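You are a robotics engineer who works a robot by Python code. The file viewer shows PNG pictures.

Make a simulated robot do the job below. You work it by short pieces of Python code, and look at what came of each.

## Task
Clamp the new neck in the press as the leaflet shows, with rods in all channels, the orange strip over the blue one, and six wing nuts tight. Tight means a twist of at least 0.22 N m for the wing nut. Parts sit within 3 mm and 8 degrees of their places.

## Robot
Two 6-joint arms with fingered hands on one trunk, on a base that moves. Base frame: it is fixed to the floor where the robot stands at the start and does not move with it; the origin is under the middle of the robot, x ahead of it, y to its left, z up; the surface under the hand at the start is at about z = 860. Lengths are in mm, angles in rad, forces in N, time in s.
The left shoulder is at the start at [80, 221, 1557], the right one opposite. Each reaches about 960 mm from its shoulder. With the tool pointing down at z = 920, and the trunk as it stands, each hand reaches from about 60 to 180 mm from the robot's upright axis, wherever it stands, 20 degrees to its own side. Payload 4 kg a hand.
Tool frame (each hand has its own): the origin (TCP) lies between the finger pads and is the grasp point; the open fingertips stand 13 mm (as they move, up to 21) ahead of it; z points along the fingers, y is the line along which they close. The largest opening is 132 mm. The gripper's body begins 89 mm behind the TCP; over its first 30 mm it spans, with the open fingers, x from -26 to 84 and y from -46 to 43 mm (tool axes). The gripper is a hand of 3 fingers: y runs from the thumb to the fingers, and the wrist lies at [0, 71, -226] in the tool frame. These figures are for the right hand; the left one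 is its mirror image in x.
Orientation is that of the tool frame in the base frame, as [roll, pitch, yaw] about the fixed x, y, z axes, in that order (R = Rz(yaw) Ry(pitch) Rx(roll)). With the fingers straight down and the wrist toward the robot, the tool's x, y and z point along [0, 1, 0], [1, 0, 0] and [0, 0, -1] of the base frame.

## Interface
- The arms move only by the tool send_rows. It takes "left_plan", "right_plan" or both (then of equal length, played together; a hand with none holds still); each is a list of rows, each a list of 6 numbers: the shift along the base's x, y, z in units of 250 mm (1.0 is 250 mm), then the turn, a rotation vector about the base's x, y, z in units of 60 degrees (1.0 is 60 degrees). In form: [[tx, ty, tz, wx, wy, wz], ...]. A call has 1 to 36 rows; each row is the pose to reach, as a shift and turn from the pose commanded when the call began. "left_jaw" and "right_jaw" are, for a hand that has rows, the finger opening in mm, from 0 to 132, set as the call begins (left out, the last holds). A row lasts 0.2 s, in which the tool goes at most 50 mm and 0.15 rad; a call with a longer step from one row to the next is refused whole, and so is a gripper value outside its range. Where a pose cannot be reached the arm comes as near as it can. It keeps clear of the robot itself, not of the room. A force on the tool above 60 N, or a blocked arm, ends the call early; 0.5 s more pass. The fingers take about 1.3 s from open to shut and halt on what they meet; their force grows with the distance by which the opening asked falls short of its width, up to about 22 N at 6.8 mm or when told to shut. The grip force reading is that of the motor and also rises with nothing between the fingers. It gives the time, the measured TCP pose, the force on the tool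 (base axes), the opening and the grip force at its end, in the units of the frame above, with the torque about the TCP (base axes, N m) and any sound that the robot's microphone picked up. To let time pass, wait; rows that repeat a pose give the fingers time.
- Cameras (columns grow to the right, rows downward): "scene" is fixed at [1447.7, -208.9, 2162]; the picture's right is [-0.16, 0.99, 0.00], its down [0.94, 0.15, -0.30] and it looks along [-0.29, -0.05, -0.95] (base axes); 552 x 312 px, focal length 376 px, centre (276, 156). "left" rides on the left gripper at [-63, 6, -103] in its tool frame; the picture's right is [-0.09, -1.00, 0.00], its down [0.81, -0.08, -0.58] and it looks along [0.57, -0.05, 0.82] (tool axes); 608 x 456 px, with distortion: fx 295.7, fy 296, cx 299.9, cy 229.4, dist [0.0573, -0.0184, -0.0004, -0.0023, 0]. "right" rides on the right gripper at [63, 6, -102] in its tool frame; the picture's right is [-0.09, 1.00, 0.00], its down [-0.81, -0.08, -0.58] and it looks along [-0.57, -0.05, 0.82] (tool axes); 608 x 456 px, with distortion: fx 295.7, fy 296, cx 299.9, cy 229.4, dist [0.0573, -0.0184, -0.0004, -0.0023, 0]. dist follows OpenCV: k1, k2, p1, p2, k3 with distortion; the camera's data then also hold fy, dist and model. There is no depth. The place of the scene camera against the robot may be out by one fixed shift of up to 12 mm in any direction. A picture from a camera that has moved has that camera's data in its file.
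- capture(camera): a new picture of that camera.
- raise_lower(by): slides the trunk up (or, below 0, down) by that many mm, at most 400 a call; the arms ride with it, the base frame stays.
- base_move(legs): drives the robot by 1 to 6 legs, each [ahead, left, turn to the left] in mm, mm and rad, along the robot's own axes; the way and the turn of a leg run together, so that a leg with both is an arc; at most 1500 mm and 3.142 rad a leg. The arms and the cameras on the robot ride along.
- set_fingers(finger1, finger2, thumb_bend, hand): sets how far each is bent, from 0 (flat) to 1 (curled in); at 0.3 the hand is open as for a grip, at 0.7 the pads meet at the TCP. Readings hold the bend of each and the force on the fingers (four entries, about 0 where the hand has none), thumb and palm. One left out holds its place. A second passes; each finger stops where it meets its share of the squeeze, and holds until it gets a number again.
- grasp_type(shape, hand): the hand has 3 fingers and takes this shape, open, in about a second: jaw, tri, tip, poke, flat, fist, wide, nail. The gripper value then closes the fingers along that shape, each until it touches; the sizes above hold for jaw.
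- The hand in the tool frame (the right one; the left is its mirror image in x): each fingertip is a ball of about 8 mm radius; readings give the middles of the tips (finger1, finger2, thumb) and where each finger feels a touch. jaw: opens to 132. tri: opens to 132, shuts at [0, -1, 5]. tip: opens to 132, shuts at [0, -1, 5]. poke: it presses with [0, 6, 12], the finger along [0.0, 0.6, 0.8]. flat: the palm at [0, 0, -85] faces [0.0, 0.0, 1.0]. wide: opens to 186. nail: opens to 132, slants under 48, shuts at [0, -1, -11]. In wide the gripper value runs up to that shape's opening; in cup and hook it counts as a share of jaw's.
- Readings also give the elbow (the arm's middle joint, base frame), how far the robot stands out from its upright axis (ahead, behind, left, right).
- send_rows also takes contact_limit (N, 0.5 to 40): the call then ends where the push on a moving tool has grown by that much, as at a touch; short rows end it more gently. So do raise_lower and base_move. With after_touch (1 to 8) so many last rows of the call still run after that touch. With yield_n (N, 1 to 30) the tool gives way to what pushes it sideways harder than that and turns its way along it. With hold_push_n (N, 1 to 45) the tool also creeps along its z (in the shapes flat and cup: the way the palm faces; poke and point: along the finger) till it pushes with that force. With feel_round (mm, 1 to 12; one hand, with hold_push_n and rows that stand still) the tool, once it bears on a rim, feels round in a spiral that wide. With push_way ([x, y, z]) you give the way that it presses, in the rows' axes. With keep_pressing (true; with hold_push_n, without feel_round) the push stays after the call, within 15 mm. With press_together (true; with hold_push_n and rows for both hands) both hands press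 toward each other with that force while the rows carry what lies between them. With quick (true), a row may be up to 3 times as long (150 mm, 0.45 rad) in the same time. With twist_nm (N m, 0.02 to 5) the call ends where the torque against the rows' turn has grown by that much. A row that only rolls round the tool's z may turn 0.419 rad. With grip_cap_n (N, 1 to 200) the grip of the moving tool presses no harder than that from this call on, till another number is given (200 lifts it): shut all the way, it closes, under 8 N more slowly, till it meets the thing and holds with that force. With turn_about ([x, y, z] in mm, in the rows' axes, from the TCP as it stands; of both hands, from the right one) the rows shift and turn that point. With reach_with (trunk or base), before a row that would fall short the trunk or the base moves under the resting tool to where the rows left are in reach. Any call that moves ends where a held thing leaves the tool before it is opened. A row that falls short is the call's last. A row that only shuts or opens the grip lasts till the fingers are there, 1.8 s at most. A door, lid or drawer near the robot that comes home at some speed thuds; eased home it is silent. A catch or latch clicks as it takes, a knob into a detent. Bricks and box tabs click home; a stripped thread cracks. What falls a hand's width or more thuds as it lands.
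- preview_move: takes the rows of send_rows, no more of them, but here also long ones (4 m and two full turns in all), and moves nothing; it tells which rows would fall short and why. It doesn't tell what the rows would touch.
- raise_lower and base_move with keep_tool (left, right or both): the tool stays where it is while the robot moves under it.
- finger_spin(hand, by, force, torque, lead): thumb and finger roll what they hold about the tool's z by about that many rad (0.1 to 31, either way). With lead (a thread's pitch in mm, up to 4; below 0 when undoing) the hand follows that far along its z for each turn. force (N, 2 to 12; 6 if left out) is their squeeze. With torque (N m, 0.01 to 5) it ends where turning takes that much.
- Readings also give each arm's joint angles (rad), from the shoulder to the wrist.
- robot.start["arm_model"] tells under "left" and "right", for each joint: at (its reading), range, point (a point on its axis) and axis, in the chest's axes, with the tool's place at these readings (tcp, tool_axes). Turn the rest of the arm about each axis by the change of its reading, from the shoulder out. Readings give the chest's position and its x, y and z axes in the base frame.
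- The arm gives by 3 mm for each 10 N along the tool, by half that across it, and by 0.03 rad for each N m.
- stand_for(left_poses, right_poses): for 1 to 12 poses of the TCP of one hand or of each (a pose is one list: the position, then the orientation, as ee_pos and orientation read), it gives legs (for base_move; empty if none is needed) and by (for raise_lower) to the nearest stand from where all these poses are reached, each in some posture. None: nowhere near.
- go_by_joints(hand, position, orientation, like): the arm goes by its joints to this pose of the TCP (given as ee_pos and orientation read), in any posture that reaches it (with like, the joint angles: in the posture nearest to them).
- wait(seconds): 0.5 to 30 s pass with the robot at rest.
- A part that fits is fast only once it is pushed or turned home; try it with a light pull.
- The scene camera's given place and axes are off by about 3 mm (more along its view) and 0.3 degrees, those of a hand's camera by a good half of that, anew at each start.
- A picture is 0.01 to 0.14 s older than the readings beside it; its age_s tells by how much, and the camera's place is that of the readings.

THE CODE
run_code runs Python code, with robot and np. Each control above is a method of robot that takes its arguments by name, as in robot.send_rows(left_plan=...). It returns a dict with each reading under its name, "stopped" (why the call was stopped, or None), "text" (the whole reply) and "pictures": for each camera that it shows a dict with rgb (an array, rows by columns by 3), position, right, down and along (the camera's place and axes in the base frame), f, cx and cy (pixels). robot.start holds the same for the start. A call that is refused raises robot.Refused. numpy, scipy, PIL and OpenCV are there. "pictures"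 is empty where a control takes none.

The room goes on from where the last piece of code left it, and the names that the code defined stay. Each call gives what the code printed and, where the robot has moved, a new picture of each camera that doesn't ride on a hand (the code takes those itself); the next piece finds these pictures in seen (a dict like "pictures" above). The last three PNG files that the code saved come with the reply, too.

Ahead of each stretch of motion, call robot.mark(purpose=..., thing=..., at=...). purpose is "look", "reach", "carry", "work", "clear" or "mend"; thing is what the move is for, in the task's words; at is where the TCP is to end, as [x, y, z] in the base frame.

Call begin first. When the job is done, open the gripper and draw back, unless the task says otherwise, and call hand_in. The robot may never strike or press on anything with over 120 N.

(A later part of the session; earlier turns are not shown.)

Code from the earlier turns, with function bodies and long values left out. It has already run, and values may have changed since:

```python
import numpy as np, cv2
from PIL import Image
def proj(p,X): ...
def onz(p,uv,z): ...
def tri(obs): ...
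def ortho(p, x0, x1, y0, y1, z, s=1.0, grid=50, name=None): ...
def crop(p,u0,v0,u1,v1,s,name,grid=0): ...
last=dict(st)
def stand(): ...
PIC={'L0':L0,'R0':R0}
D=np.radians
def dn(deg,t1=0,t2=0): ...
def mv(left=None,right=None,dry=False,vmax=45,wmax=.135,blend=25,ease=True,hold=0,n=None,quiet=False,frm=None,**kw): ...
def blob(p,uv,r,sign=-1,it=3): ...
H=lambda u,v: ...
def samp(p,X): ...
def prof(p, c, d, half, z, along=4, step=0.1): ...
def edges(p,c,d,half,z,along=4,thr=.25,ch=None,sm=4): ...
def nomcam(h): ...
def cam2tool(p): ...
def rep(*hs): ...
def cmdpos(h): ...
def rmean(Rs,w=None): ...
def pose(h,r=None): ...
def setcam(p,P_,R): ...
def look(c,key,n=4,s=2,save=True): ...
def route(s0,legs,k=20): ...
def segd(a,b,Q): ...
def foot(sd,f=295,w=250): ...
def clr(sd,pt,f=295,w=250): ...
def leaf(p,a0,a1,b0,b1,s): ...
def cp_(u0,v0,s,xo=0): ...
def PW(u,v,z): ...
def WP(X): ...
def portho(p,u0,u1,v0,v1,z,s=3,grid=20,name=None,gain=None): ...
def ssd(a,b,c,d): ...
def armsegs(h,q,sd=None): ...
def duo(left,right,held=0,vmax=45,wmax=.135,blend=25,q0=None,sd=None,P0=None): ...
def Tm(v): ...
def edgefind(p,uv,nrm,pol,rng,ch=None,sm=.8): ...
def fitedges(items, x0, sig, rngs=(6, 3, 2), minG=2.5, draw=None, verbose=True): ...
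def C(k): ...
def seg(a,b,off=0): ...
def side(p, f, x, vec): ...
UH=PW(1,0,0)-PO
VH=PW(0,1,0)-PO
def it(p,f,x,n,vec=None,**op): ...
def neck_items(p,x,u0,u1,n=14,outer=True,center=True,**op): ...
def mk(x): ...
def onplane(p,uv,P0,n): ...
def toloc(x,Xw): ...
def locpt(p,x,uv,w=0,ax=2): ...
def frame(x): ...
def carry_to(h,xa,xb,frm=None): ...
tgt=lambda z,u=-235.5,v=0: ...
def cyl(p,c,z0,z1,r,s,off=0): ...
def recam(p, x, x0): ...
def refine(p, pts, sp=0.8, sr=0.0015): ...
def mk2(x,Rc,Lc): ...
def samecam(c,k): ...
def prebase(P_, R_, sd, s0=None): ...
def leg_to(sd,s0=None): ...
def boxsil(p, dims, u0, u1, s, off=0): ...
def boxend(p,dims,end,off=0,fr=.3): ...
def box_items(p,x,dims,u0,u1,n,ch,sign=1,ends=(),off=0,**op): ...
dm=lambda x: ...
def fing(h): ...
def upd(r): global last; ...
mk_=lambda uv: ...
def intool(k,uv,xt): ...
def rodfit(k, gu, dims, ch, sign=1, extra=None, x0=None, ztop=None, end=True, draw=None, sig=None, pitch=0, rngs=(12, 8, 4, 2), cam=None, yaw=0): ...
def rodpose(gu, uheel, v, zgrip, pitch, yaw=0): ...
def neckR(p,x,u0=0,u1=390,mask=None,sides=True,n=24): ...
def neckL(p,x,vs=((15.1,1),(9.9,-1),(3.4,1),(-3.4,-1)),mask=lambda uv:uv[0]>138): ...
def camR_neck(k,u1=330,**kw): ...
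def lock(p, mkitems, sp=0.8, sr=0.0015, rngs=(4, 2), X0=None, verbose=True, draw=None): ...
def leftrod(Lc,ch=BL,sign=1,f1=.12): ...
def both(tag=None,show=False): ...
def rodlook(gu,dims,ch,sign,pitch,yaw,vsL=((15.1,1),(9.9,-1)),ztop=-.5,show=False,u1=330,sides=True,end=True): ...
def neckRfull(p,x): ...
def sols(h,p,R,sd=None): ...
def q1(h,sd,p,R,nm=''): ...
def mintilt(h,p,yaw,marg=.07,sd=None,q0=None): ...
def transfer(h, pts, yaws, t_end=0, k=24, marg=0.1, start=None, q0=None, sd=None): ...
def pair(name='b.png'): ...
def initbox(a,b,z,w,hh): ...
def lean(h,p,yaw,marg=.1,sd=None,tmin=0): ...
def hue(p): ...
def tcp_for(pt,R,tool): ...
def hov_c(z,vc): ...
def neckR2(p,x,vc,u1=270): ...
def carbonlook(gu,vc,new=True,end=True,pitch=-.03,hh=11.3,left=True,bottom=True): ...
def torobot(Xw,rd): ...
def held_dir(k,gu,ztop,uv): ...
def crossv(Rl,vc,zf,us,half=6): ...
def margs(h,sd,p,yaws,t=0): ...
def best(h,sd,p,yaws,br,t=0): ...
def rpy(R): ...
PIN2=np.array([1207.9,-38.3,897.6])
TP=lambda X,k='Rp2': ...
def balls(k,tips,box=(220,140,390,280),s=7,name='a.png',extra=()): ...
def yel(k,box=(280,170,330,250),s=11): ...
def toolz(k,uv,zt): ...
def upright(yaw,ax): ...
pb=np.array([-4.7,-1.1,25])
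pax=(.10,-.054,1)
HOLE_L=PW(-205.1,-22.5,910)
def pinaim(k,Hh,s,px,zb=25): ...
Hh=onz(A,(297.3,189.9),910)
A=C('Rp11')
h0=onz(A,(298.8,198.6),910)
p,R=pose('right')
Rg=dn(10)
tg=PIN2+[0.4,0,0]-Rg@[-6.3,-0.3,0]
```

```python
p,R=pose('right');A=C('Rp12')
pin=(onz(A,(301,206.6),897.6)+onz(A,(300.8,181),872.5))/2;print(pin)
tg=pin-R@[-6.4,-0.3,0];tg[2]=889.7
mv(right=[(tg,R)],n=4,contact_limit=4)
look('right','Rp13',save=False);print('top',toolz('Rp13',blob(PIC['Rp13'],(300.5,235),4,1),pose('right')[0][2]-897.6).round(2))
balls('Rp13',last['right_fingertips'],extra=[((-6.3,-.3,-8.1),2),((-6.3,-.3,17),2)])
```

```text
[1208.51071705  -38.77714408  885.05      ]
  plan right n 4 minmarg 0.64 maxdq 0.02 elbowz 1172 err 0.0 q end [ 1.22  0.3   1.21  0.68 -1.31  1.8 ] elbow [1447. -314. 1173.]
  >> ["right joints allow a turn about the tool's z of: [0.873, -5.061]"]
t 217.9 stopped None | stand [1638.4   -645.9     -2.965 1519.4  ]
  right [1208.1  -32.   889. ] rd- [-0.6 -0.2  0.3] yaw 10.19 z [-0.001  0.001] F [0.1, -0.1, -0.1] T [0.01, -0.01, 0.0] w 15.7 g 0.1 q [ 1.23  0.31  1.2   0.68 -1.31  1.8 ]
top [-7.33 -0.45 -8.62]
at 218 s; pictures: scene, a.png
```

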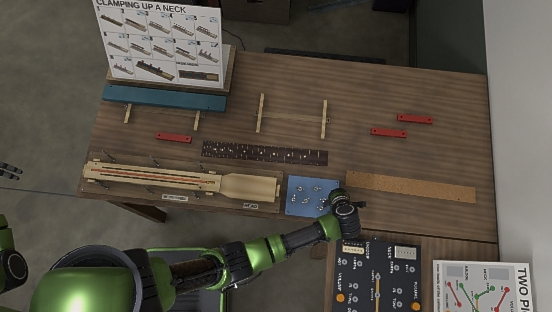

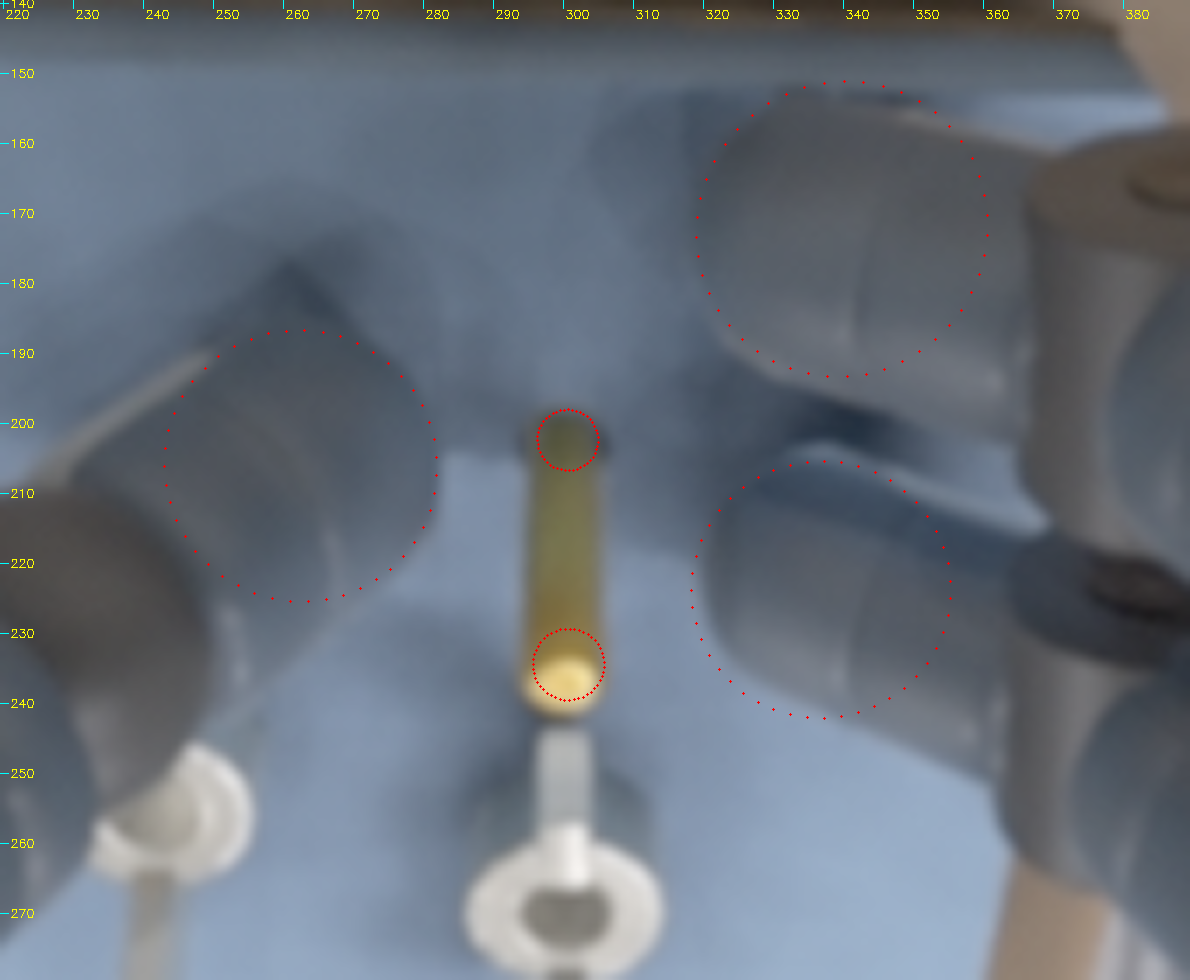

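```python
r=upd(robot.set_fingers(finger2=0.712,thumb_bend=0.712,hand='right'));fing('right')
ff=last['right_finger forces']
if ff[1]>1.5 and ff[4]>1.5:
    p,R=pose('right')
    robot.mark(purpose='carry',thing='second pin',at=list(PW(-205.1,-22.5,927)))
    mv(right=[(p+[0,0,26],R)],n=4)
fing('right');look('right','Rp14',n=8,save=False);Image.fromarray(yel('Rp14')).save('a.png')
for y in(45,55,60,65,70): q1('right',stand(),HOLE_L-upright(y,pax)@pb,upright(y,pax),str(y))
```

```text
tips [[12.6, 16.6, 4.7], [-12.0, 7.1, 4.7], [-0.1, -7.6, 3.7]] ff [0.1, 2.6, 0.0, 0.1, 2.6, 0.0] touch [None, [-8.3, 1.6, 3.7], [-5.1, -2.0, 4.1]]
  plan right n 4 minmarg 0.64 maxdq 0.03 elbowz 1171 err 0.0 q end [ 1.22  0.29  1.3   0.67 -1.37  1.85] elbow [1449. -317. 1171.]
  >> ["right joints allow a turn about the tool's z of: [0.873, -1.396]"]
t 220.9 stopped None | stand [1638.4   -645.8     -2.965 1519.4  ]
  right [1208.3  -31.7  914.9] rd- [-0.3 -0.4 -0.8] yaw 10.20 z [-0.002  0.002] F [-0.3, -0.6, -0.5] T [0.04, -0.02, 0.02] w 10.7 g 3.9 q [ 1.23  0.3   1.3   0.67 -1.37  1.85]
  tips [[12.6, 16.6, 4.7], [-11.8, 6.8, 4.7], [0.6, -7.0, 2.5]] ff [0.1, 3.6, 0.1, 0.1, 3.6, 0.0] touch [None, [-8.5, 2.2, 4.0], [-4.7, -2.0, 4.3]]
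   45 NONE
   55 NONE
   60 [-0.65  0.28  1.38  0.24 -1.05  2.9 ] marg 0.10 elbow [1425. -546. 1170.]
   65 [-0.64  0.29  1.36  0.3  -1.07  2.8 ] marg 0.20 elbow [1422. -548. 1171.]
   70 [-0.64  0.31  1.34  0.36 -1.1   2.69] marg 0.31 elbow [1418. -550. 1173.]
at 221 s; pictures: scene, a.png
```

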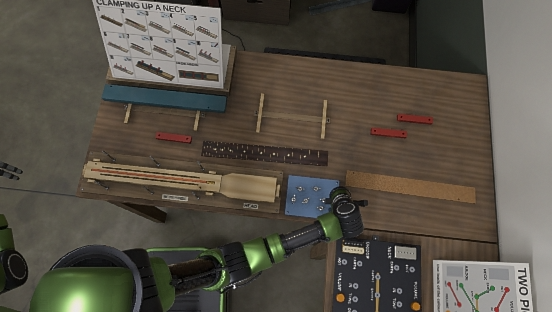

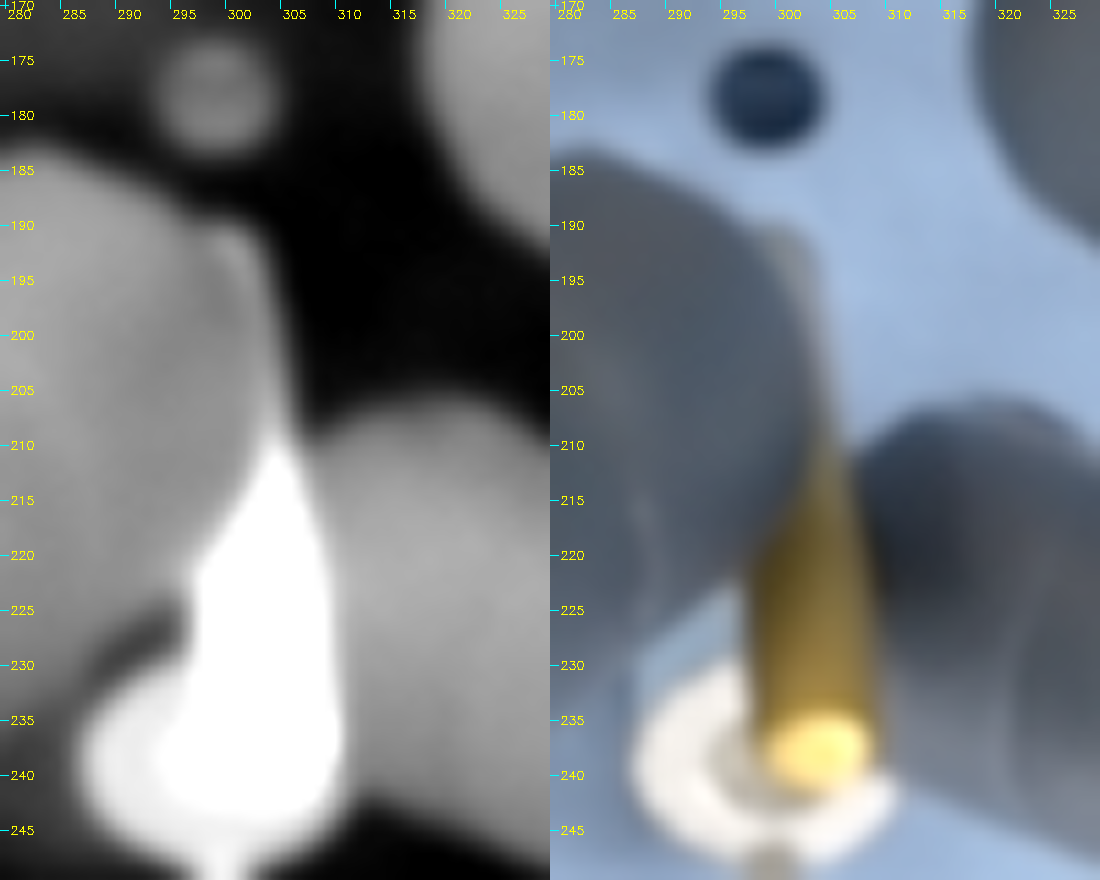

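```python
top=toolz('Rp14',(303.9,238),-8.6);pb=toolz('Rp14',(299.2,193.1),24.0);pax=(pb-top)/(pb[2]-top[2]);print(top,pb,pax)
Rh=upright(62,pax);tg=HOLE_L+[0,0,14]-Rh@pb
p,R=pose('right')
W=[(p+[0,-20,50],R),(PW(260,-15,1015),dn(25)),(np.r_[tg[:2],1015]+20*UH,upright(63,pax)),(tg+[0,0,45],Rh),(tg,Rh)]
duo([],W)
mv(right=W,blend=30)
fing('right');look('right','Rp15',n=8);Image.fromarray(yel('Rp15')).save('a.png')
```

```text
[-7.78028137  0.81861241 -8.6       ] [-5.15950766 -0.87382206 24.        ] [ 0.08039183 -0.05191517  1.        ]
  arms clearance (155, 19, 'fore', 'wr')
  plan right n 22 minmarg 0.11 maxdq 0.17 elbowz 1142 err 0.0 q end [-0.66  0.28  1.42  0.24 -1.09  2.88] elbow [1426. -547. 1170.]
  >> ["right joints allow a turn about the tool's z of: [0.0, -2.094]"]
t 226.7 stopped None | stand [1636.9   -649.2     -2.965 1518.8  ]
  right [1182.  -862.4  946.8] rd- [-0.   0.7  0. ] yaw 62.03 z [0.097 0.011] F [0.0, -0.4, -0.8] T [0.02, -0.02, 0.0] w 10.6 g 2.0 q [-0.65  0.28  1.42  0.24 -1.1   2.88]
  tips [[12.6, 16.6, 4.7], [-11.8, 6.8, 4.7], [0.6, -7.0, 2.5]] ff [0.1, 3.0, 0.0, 0.0, 3.0, 0.1] touch [None, [-7.2, 2.2, 4.2], [-3.9, -2.1, 4.0]]
at 227 s; pictures: scene, Rp15.png, a.png
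```

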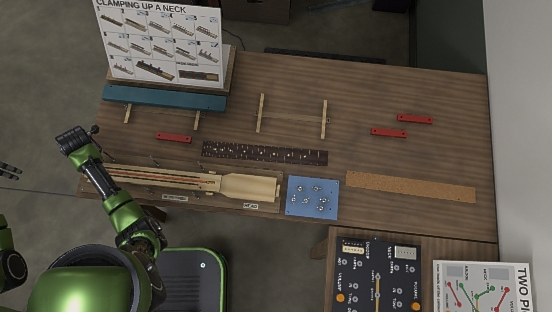

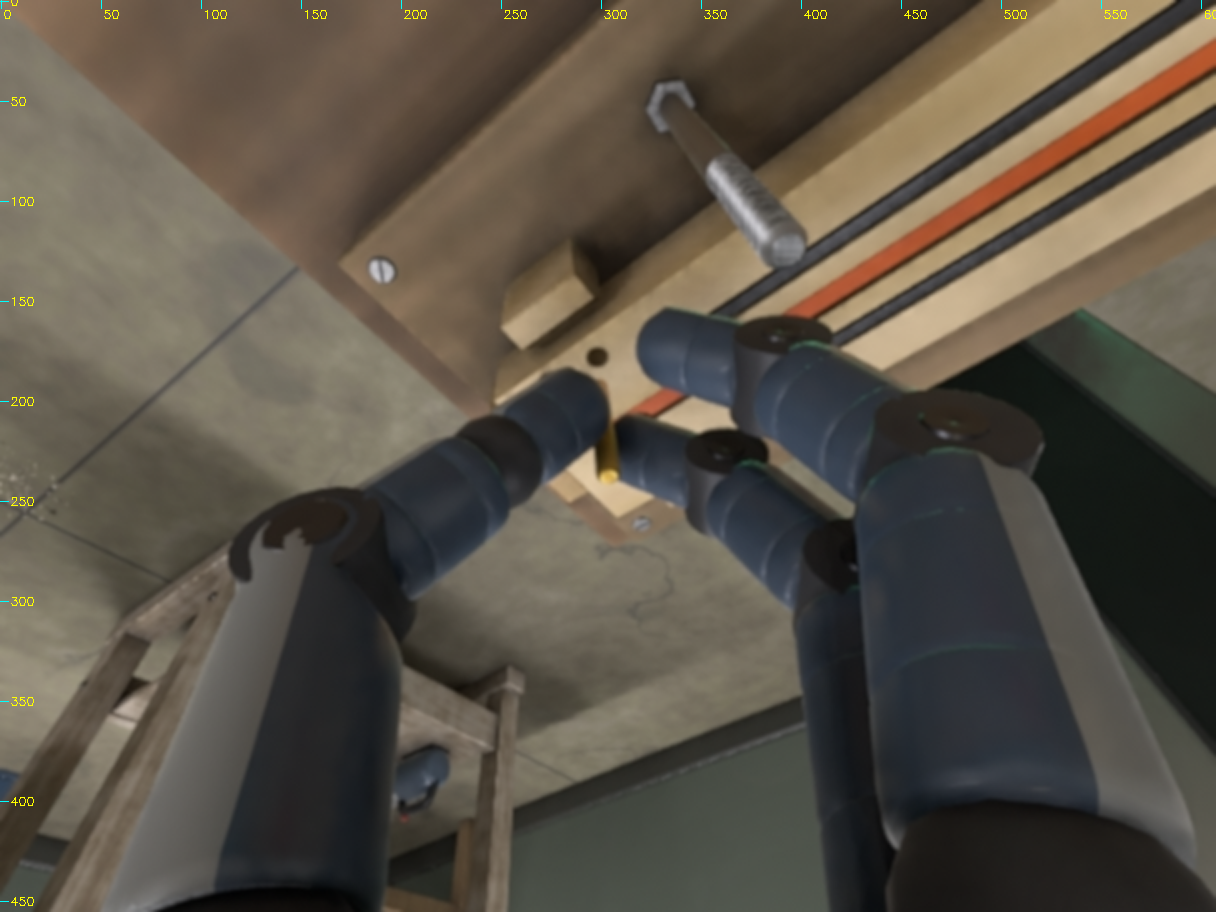

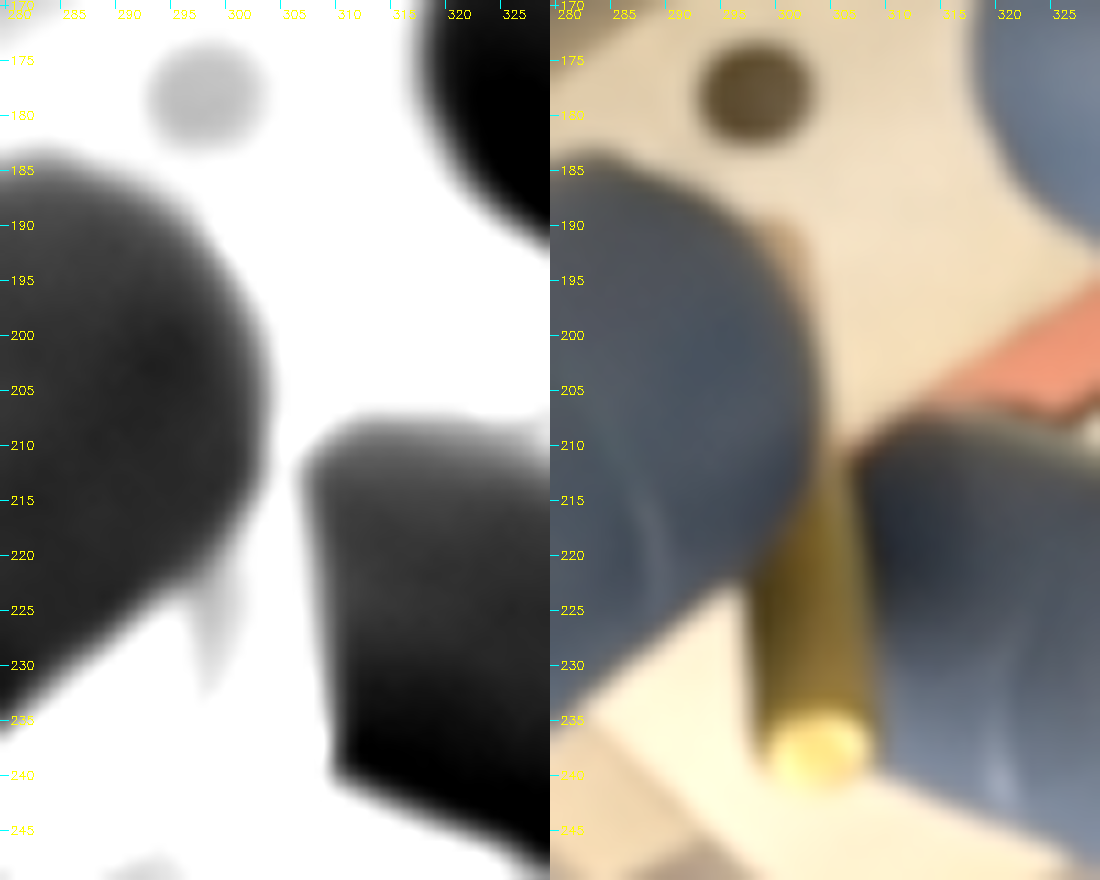

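```python
A=C('Rp15');hc=blob(PIC['Rp15'],(298.3,178.2),5);Hh=onz(A,hc,910);print(hc,WP(Hh))
PBpx=(299.2,192.8)
dl,d=pinaim('Rp15',Hh,4,PBpx,24);print(dl,d)
p,R=pose('right')
mv(right=[(p+dl,R)],n=3)
look('right','Rp16',n=8,save=False);Image.fromarray(yel('Rp16')).save('a.png');fing('right')
print(proj(C('Rp16'),Hh))
```

```text
[298.08762738 178.05792344] [-204.86371313  -23.61534707  910.        ]
[-2.13382384  1.44147613 -9.89205283] [ 0.4765098  -0.25248308 -0.84213461]
  plan right n 3 minmarg 0.13 maxdq 0.01 elbowz 1168 err 0.0 q end [-0.65  0.28  1.39  0.24 -1.07  2.86] elbow [1424. -548. 1169.]
  >> ["right joints allow a turn about the tool's z of: [0.0, -5.934]"]
t 227.9 stopped None | stand [1636.9   -649.2     -2.965 1518.8  ]
  right [1180.1 -860.9  938.4] rd- [-0.2  0.2 -0.1] yaw 62.02 z [0.097 0.011] F [0.5, -0.3, -0.4] T [0.02, 0.03, 0.03] w 10.6 g 2.7 q [-0.65  0.28  1.4   0.24 -1.07  2.86]
  tips [[12.6, 16.6, 4.7], [-11.8, 6.8, 4.7], [0.6, -7.0, 2.5]] ff [0.0, 3.0, 0.0, 0.0, 2.9, 0.1] touch [None, [-7.1, 2.4, 4.0], [-4.3, -1.5, 4.0]]
[298.68690502 191.11820521]
at 228 s; pictures: scene, a.png
```

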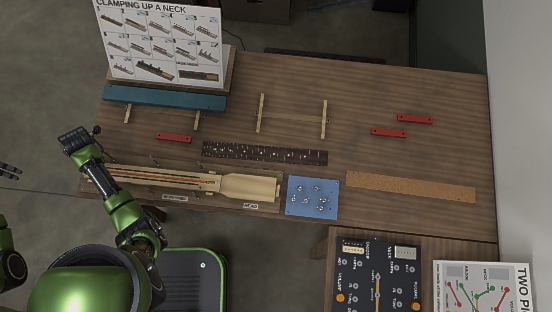

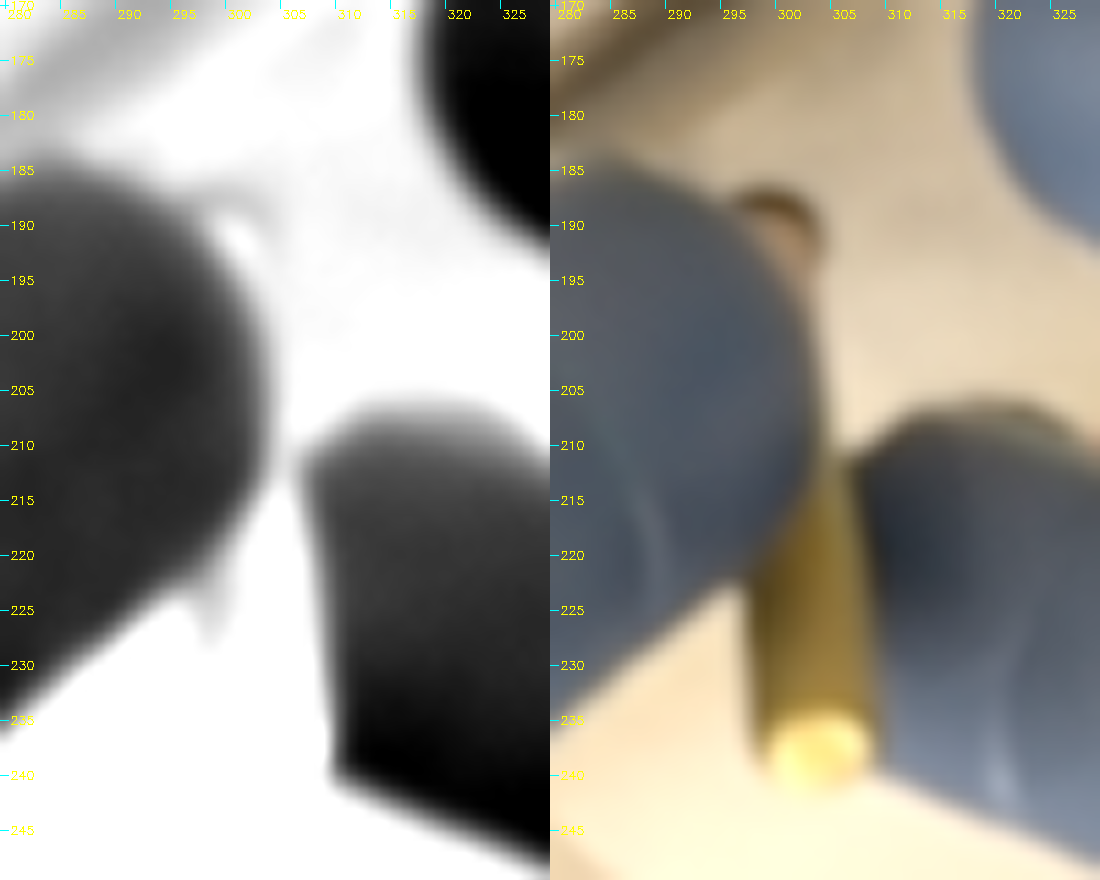

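```python
A=C('Rp16');Hh=onz(A,(299.2,191.4),910)
dl,d=pinaim('Rp16',Hh,0,PBpx,24);print(dl,d)
p,R=pose('right');lat=dl-d*(dl@d)
mv(right=[(p+lat+d*1.0,R),(p+dl+d*0.6,R),(p+dl+d*0.6+[0,0,-6],R)],n=6,blend=.4,contact_limit=2.5)
look('right','Rp17',n=8,save=False);Image.fromarray(yel('Rp17')).save('a.png');fing('right')
```

```text
[ 2.04977915 -0.99773207 -4.82970569] [ 0.47628275 -0.25226975 -0.84232697]
  plan right n 6 minmarg 0.13 maxdq 0.01 elbowz 1168 err 0.0 q end [-0.65  0.28  1.37  0.24 -1.04  2.86] elbow [1425. -548. 1168.]
  >> ["right joints allow a turn about the tool's z of: [0.0, -2.443]"]
t 229.5 stopped None | stand [1636.9   -649.2     -2.965 1518.8  ]
  right [1183.  -861.6  927.3] rd- [-0.2  1.2 -0.1] yaw 62.04 z [0.098 0.01 ] F [0.2, 0.0, 0.5] T [0.02, 0.01, 0.02] w 10.6 g 3.2 q [-0.65  0.28  1.37  0.25 -1.04  2.86]
  tips [[12.6, 16.6, 4.7], [-11.8, 6.8, 4.7], [0.6, -7.0, 2.5]] ff [0.0, 3.0, 0.0, 0.1, 2.9, 0.1] touch [None, [-7.0, 2.1, 4.3], [-3.9, -1.7, 4.0]]
at 230 s; pictures: scene, a.png
```

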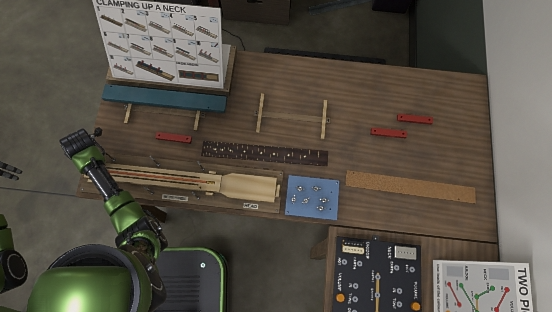

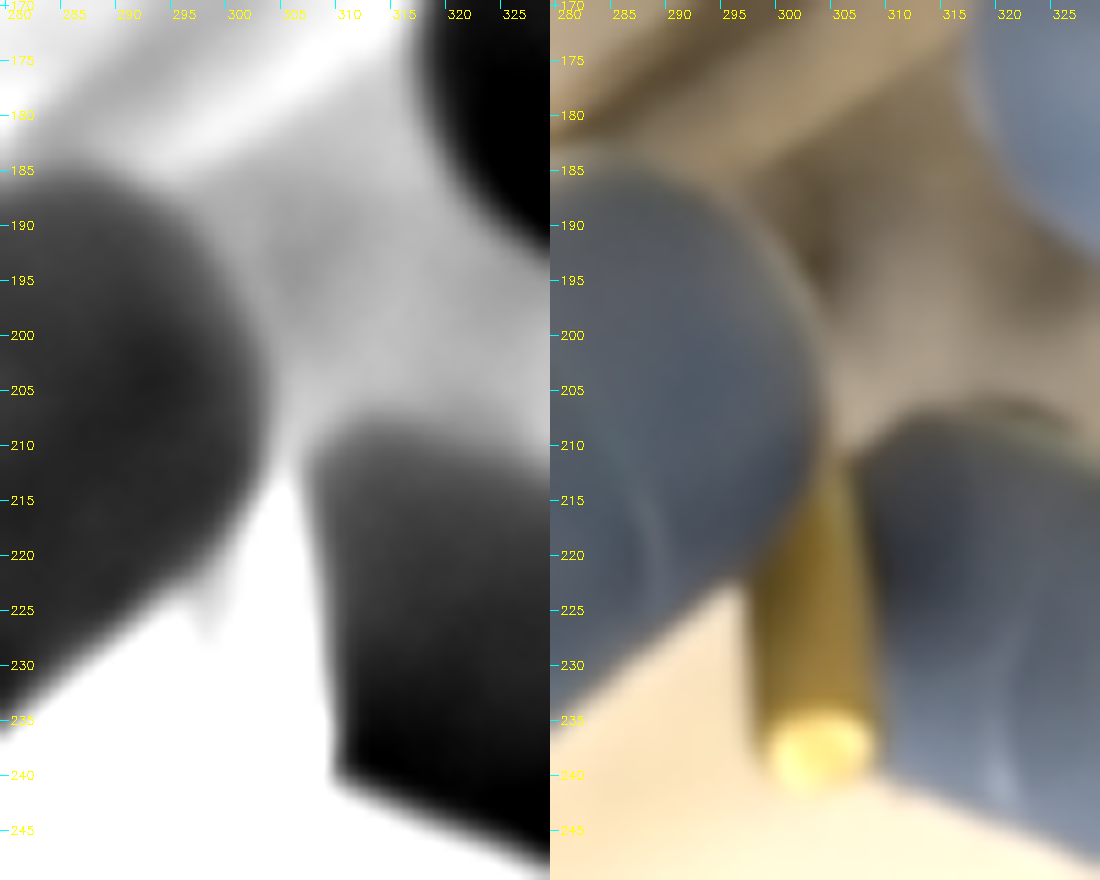

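```python
p,R=pose('right')
robot.mark(purpose='clear',thing='second pin',at=list(p+[0,0,80]))
mv(right=[(p,R)],n=1,right_jaw=15,quiet=True)
look('right','Rp18',n=8,save=False);Image.fromarray(yel('Rp18')).save('a.png');fing('right');rep('right')
A=C('Rp1');ortho(A,990,1100,-560,-40,865.5,2.5,20,'b.png');
```

```text
>> ["right joints allow a turn about the tool's z of: [0.0, -2.443]"]
  tips [[12.1, 18.6, 5.3], [-12.3, 10.2, 5.0], [-0.2, -12.0, 4.4]] ff [0.0, 0.0, 0.1, 0.0, 0.1, 0.0] touch None
t 230.4 stopped None | stand [1637.    -649.2     -2.965 1518.8  ]
  right [1182.9 -861.7  927.2] rd- [-0.2  1.2 -0.1] yaw 62.04 z [0.098 0.01 ] F [0.4, 0.7, -0.1] T [0.01, 0.03, 0.0] w 11.5 g 0.0 q [-0.65  0.28  1.37  0.25 -1.04  2.86]
at 230 s; pictures: scene, a.png, b.png
```

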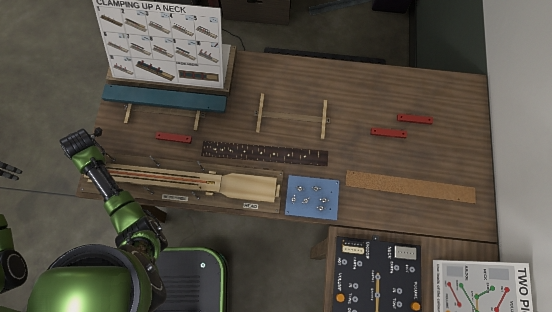

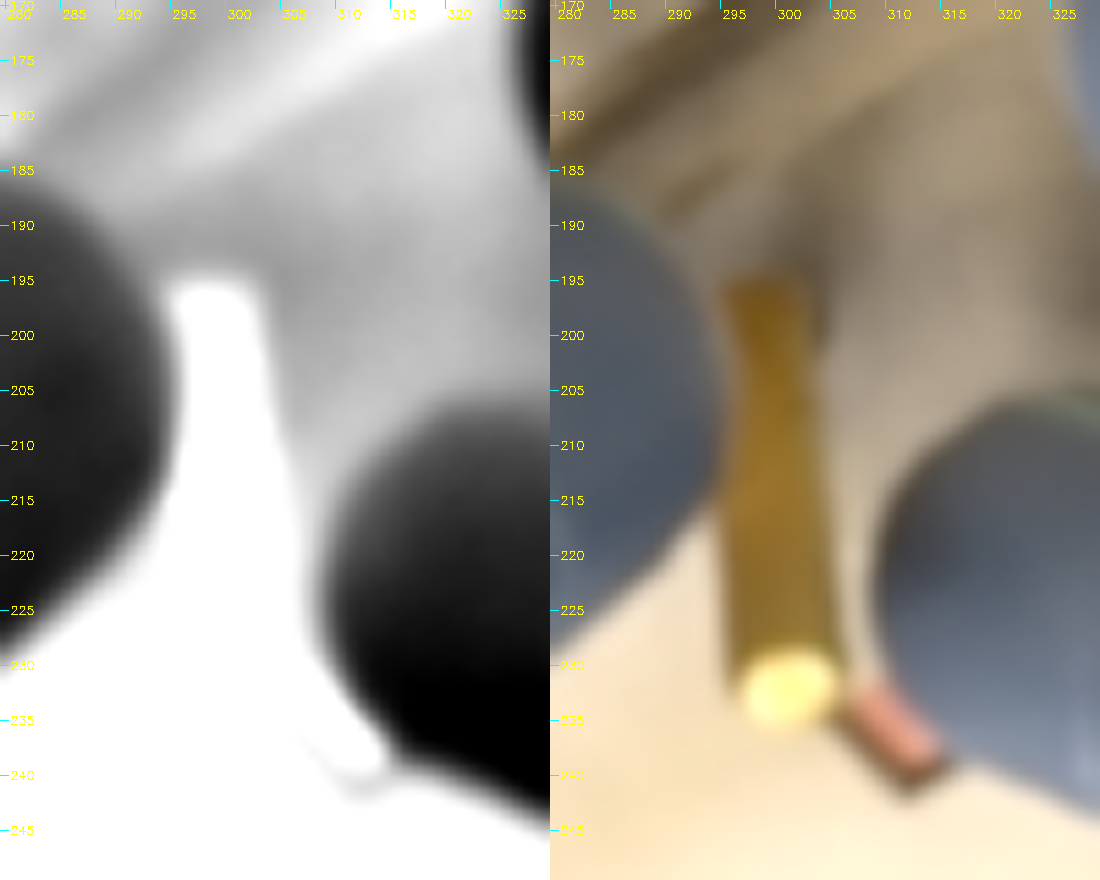

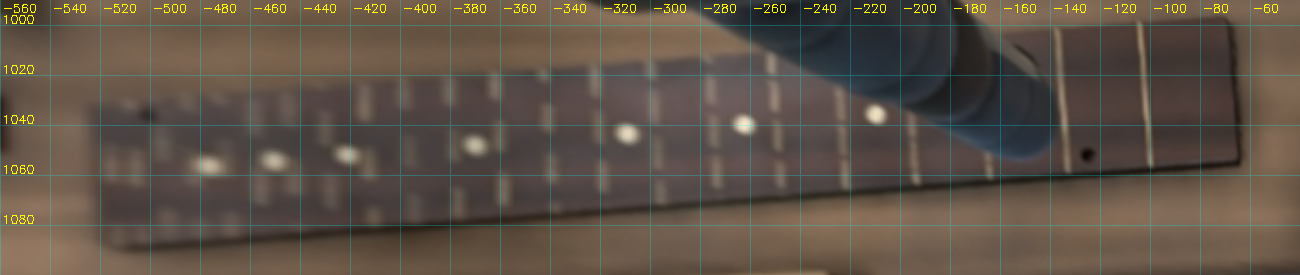

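```python
A=C('Rp1');hH=onz(A,blob(PIC['Rp1'],(143.5,183),3),865.5);hL=onz(A,blob(PIC['Rp1'],(203.5,397.3),2),865.5);print(hH,hL,np.linalg.norm(hH-hL))
dots=[onz(A,blob(PIC['Rp1'],uv,3,1),865.5) for uv in((152.5,256.5),(169.5,291.5),(181.8,318),(195.5,347.5),(205,368.5),(210.2,379.7),(214,388.7))];print(np.round(dots,1))
dots=np.array(dots);fd=dots[0]-dots[5];FY=np.degrees(np.arctan2(-fd[0],fd[1]));print(FY)
fu=np.array([-np.sin(D(FY)),np.cos(D(FY)),0]);fv=np.array([fu[1],-fu[0],0])
FC=hH-169.5*fu-22.5*fv;print(FC,(dots-FC)@fv,(dots-FC)@fu)
p,R=pose('right');g=FC+40*fu
robot.mark(purpose='reach',thing='fretboard',at=[g[0],g[1],862])
mv(right=[(p+[0,0,40],R),(p+[0,0,82],dn(62)),(np.array([1110,-640,1010.]),dn(42)),(np.r_[g[:2],975]+[0,-50,0],dn(FY+2)),(np.r_[g[:2],945],dn(FY))],right_jaw=70,blend=35)
r=upd(robot.grasp_type(shape='nail',hand='right'));fing('right')
look('right','Rf1');
```

```text
[1051.71035862 -125.22426391  865.5       ] [1036.28662787 -500.73815114  865.5       ] 375.8305083083224
[[1035.6 -209.8  865.5]
 [1039.6 -262.5  865.5]
 [1043.3 -309.1  865.5]
 [1047.9 -370.   865.5]
 [1051.8 -421.   865.5]
 [1054.4 -450.4  865.5]
 [1056.3 -476.7  865.5]]
4.453007793997229
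[1042.4385005  -295.95953457  865.5       ] [-0.11460089 -0.18308401 -0.17481777 -0.25546812 -0.35767424 -0.11460089 -0.20001197] [  86.46428254   33.62029937  -13.16944771  -74.21007868 -125.36797764 -154.94118412 -181.23052417]
  plan right n 17 minmarg 0.09 maxdq 0.16 elbowz 1144 err 0.0 q end [ 0.62  0.19  1.52  0.36 -1.12  2.56] elbow [1420. -398. 1158.]
  >> ["right joints allow a turn about the tool's z of: [0.349, -1.745]"]
t 235.2 stopped None | stand [1637.1   -647.2     -2.965 1518.2  ]
  right [1038.5 -257.   943.8] rd- [-0.5  0.3 -0.1] yaw 4.59 z [-0.002  0.   ] F [0.4, 0.6, -0.8] T [0.02, 0.03, -0.01] w 68.3 g 0.0 q [ 0.61  0.19  1.52  0.36 -1.11  2.56]
  tips [[12.3, 72.9, 6.0], [-11.8, 72.2, 6.4], [-0.1, -73.9, 4.8]] ff [0.0, 0.0, 0.1, 0.1, 0.0, 0.0] touch None
at 236 s; pictures: scene, Rf1.png
```

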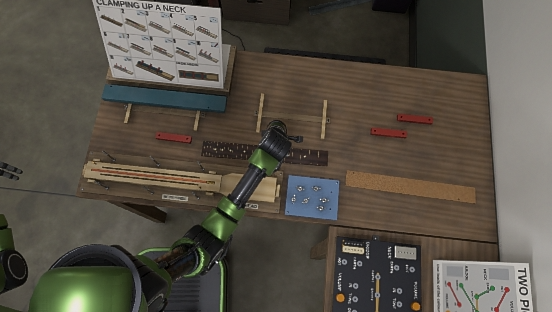

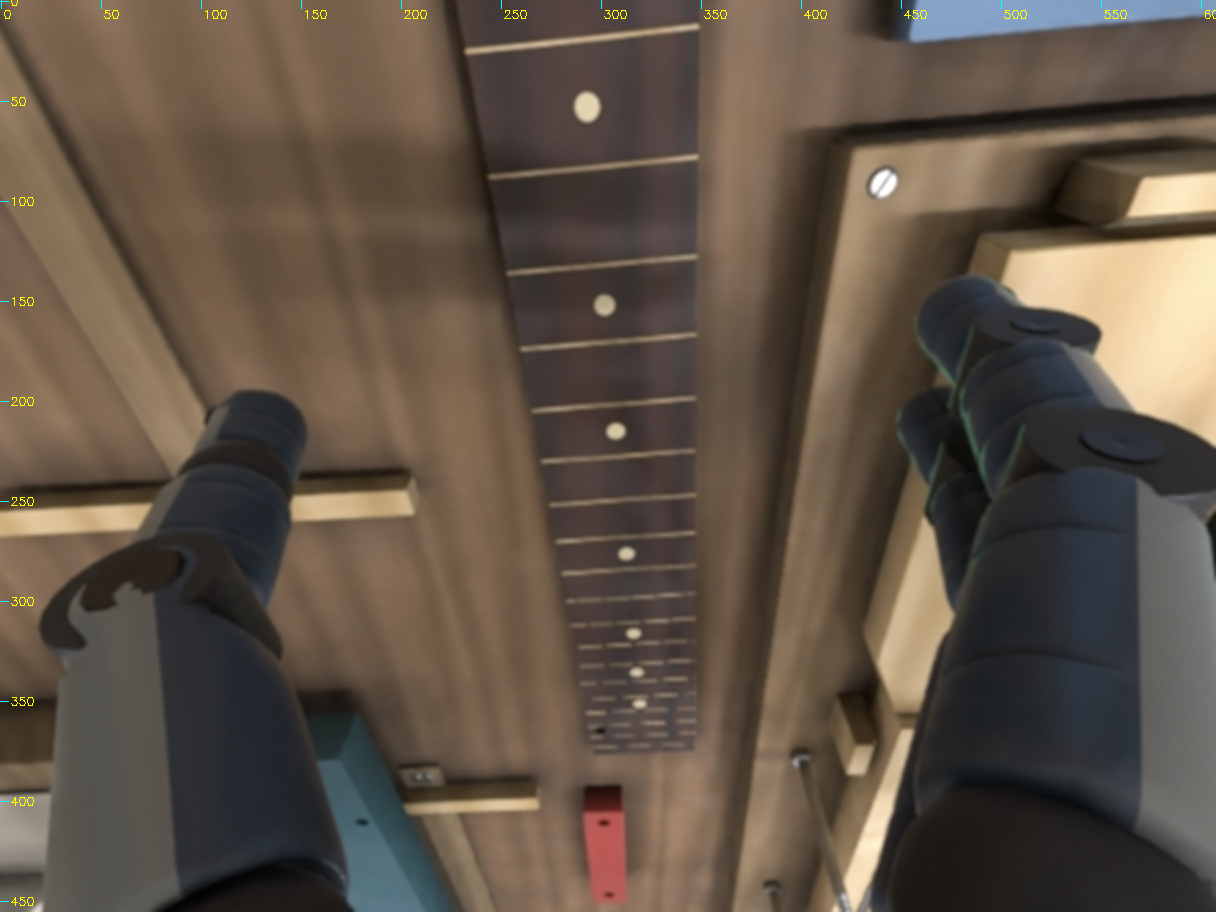

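```python
A=C('Rf1');B=C('Rp1')
uvs=[(293,53.5),(302.3,152.3),(308,215.5),(313.3,277),(316.7,316.7),(318.5,336.3),(319.8,352.3)]
bl=[blob(PIC['Rf1'],uv,r_,1) for uv,r_ in zip(uvs,(8,6,5,4,3.5,3.5,3.5))]
b1=[blob(PIC['Rp1'],uv,3,1) for uv in((152.5,256.5),(169.5,291.5),(181.8,318),(195.5,347.5),(205,368.5),(210.2,379.7),(214,388.7))]
for a,b in zip(bl,b1): X_,e=tri([(A,a),(B,b)]);print(X_.round(1),e,onz(A,a,866.5).round(1))
for uv in((423,73),(408,190),(385,320)): X_=onz(A,uv,878);print('plate',X_.round(1),(X_-FC)@fv,(X_-FC)@fu)
for u in(90,60,30,0,-60,-120,-180,-220): print(u,edges(A,(FC+u*fu)[:2],fv[:2],36,866.5,sm=4,thr=.3,along=3))
print('jaw hub',intool('Rp2',(397,165),22),'nail hub',intool('R22',(386,175),22),'open',intool('Rf1',(518,161),22),intool('Rf1',(562,221),23))
crop(PIC['R11'],0,100,608,456,2,'a.png',50);
```

```text
[1035.5 -209.9  865.3] [array([-0., -0.]), array([0., 0.])] [1035.5 -209.8  866.5]
[1039.5 -262.6  865.3] [array([-0., -0.]), array([0., 0.])] [1039.5 -262.2  866.5]
[1043.2 -309.4  865.3] [array([-0., -0.]), array([0., 0.])] [1043.1 -308.6  866.5]
[1047.8 -370.2  865.3] [array([-0., -0.]), array([0., 0.])] [1047.8 -369.1  866.5]
[1051.8 -421.2  865.5] [array([-0. , -0.1]), array([0. , 0.1])] [1051.8 -420.   866.5]
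[1054.  -451.4  864.9] [array([0. , 0.1]), array([-0., -0.])] [1053.9 -449.1  866.5]
[1056.2 -477.2  865.2] [array([-0., -0.]), array([0., 0.])] [1056.1 -475.4  866.5]
plate [1100.3 -218.4  878. ] 63.73785275251172 72.83201555788396
plate [1106.3 -283.3  878. ] 64.61177756692206 7.639318008564672
plate [1111.1 -410.7  878. ] 59.56886637791422 -119.68666156509492
90 [(-32.1, -18), (-28.8, 20), (-3.0, 26), (2.7, -27), (28.4, 16)]
60 [(-31.7, -11), (-28.8, 16), (28.3, 15), (32.3, 6)]
30 [(-32.4, -9), (-28.6, 6), (-2.9, 19), (2.5, -20), (27.8, 6)]
0 [(-31.9, -7), (-28.6, 4), (-15.5, -2), (11.7, 4), (28.1, -4), (34.3, 2)]
-60 [(-31.9, -7), (-28.2, 4), (8.9, 2), (28.2, 3)]
-120 [(-3.3, 17), (2.6, -18), (16.2, -5)]
-180 [(-3.6, 37), (2.7, -36)]
-220 [(-15.1, -6), (-9.6, 3), (3.6, -5), (9.7, 3), (22.3, -4), (27.4, 9)]
jaw hub [ 22.   32.7 -13.8] nail hub [ 22.   27.9 -20.1] open [ 22.   65.7 -18.8] [ 23.   55.8 -50.4]
at 236 s; pictures: a.png
```

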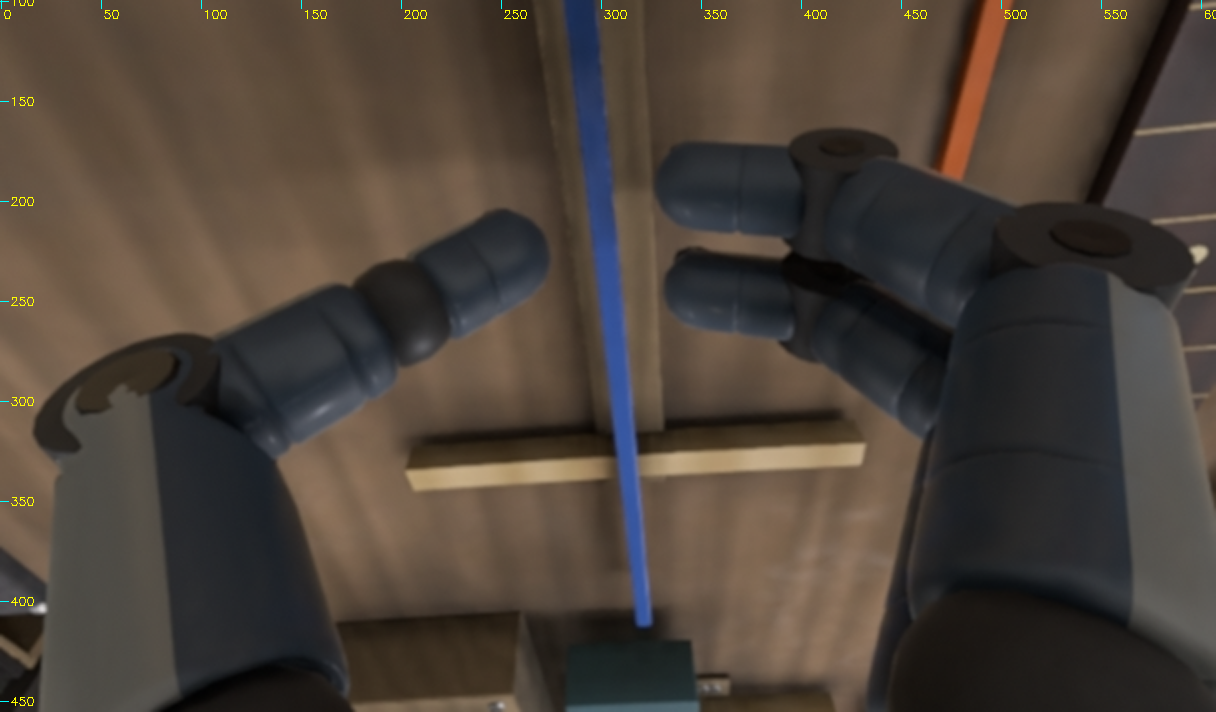

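```python
dots=np.array([tri([(A,a),(B,b)])[0] for a,b in zip(bl,b1)]);pf=np.polyfit(dots[:,1],dots[:,0],1);FY=np.degrees(np.arctan(-pf[0]))
fu=np.array([-np.sin(D(FY)),np.cos(D(FY)),0]);fv=np.array([fu[1],-fu[0],0]);FC=np.array([np.polyval(pf,-296),-296,865.3]);DOTU=(dots-FC)@fu;print(FY,FC,DOTU.round(1))
g=FC+40*fu
mv(right=[(np.r_[g[:2],898],dn(FY))],n=5,right_jaw=66,grip_cap_n=200)
fing('right');print(last['right_bend']);look('right','Rf2');
```

```text
4.410999231482373 [1042.1230185 -296.         865.3      ] [  86.3   33.5  -13.4  -74.5 -125.6 -155.8 -181.8]
  plan right n 5 minmarg 0.45 maxdq 0.03 elbowz 1157 err 0.0 q end [ 0.62  0.2   1.39  0.39 -0.99  2.51] elbow [1419. -396. 1158.]
  >> ["right joints allow a turn about the tool's z of: [0.349, -5.76]"]
t 237.8 stopped None | stand [1637.1   -647.2     -2.965 1518.2  ]
  right [1039.5 -254.8  899.3] rd- [ 0.6  0.3 -0.8] yaw 4.10 z [ 0.001 -0.001] F [0.5, -0.2, -0.5] T [0.01, -0.02, 0.0] w 67.3 g 0.0 q [ 0.62  0.2   1.38  0.39 -0.99  2.51]
  tips [[12.1, 31.9, 4.4], [-11.6, 32.1, 2.1], [0.2, -28.7, 0.4]] ff [0.1, 0.0, 0.0, 0.0, 0.0, 0.0] touch None
[0.56, 0.56, 0.53]
at 238 s; pictures: scene, Rf2.png
```

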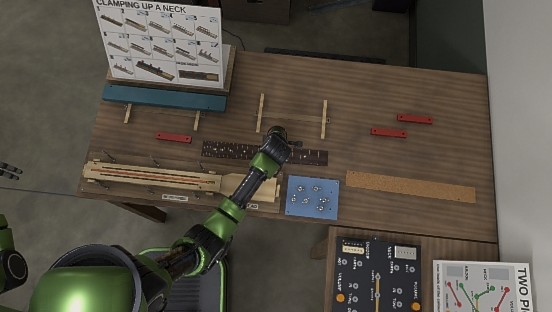

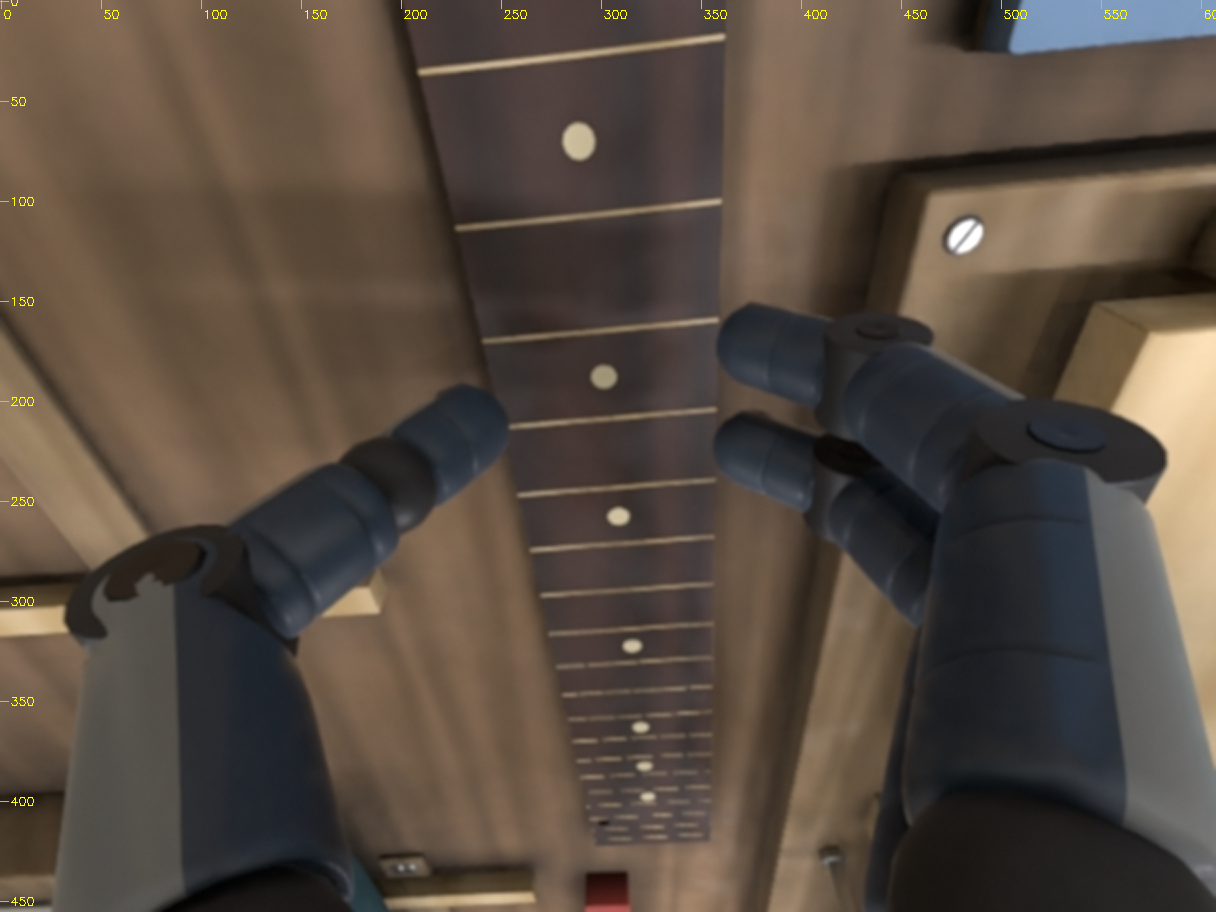

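```python
r=upd(robot.grasp_type(shape='jaw',hand='right'))
A2=C('Rf2');b2=[blob(PIC['Rf2'],uv,r_,1) for uv,r_ in(((289.5,70.5),10),((301.7,188.5),7),((309,258),5.5),((316,323),4.5),((320.3,363.5),4),((322.3,383),3.7),((324,398.5),3.5))]
d2=np.array([onz(A2,b,865.3) for b in b2]);pf=np.polyfit(d2[:,1],d2[:,0],1);FY2=np.degrees(np.arctan(-pf[0]));print(FY2,(d2-FC)@fv,(d2-FC)@fu-DOTU)
g=FC+40*fu+fv*(np.mean(((d2-FC)@fv)[:3])+0.5)
mv(right=[(np.r_[g[:2],893],dn(FY2))],n=4,right_jaw=68)
fing('right')
mv(right=[(np.r_[g[:2],871],dn(FY2))],n=5,contact_limit=6)
fing('right');look('right','Rf3');
```

```text
4.411678876364065 [0.54281289 0.57253062 0.55428454 0.57568257 0.58508838 0.52141978 0.56756679] [ 0.18943468  0.16611463 -0.06273407 -0.36190863 -0.84311031 -0.37824215 -0.90684011]
  plan right n 4 minmarg 0.49 maxdq 0.00 elbowz 1158 err 0.0 q end [ 0.62  0.2   1.37  0.39 -0.98  2.5 ] elbow [1420. -396. 1158.]
  >> ["right joints allow a turn about the tool's z of: [0.349, -5.76]"]
t 240.2 stopped None | stand [1637.1   -647.2     -2.965 1518.2  ]
  right [1040.2 -257.2  892.2] rd- [0.3 0.9 1.1] yaw 4.59 z [ 0.001 -0.001] F [0.2, -0.1, 0.0] T [-0.02, 0.0, 0.01] w 66.9 g 0.1 q [ 0.61  0.2   1.36  0.4  -0.97  2.5 ]
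  tips [[11.5, 41.1, 5.2], [-12.2, 42.3, 4.7], [-0.4, -41.4, 4.8]] ff [0.0, 0.0, 0.0, 0.0, 0.0, 0.1] touch None
  plan right n 5 minmarg 0.51 maxdq 0.02 elbowz 1158 err 0.0 q end [ 0.62  0.21  1.29  0.41 -0.91  2.47] elbow [1417. -395. 1159.]
  >> ["right joints allow a turn about the tool's z of: [0.349, -2.443]"]
t 241.6 stopped None | stand [1638.    -647.9     -2.965 1518.5  ]
  right [1039.8 -256.   874. ] rd- [-0.1  1.   1. ] yaw 4.59 z [-0.002  0.001] F [0.0, 1.9, 5.6] T [0.05, -0.04, -0.03] w 67.5 g 0.0 q [ 0.62  0.21  1.3   0.41 -0.92  2.47]
  tips [[12.0, 42.0, 5.0], [-12.2, 42.3, 4.7], [-0.3, -43.6, 4.3]] ff [2.1, 1.0, 0.1, 0.1, 1.8, 0.0] touch [[10.8, 43.8, 14.5], [-12.0, 42.5, 13.9], [-0.7, -47.2, 13.9]]
at 242 s; pictures: scene, Rf3.png
```

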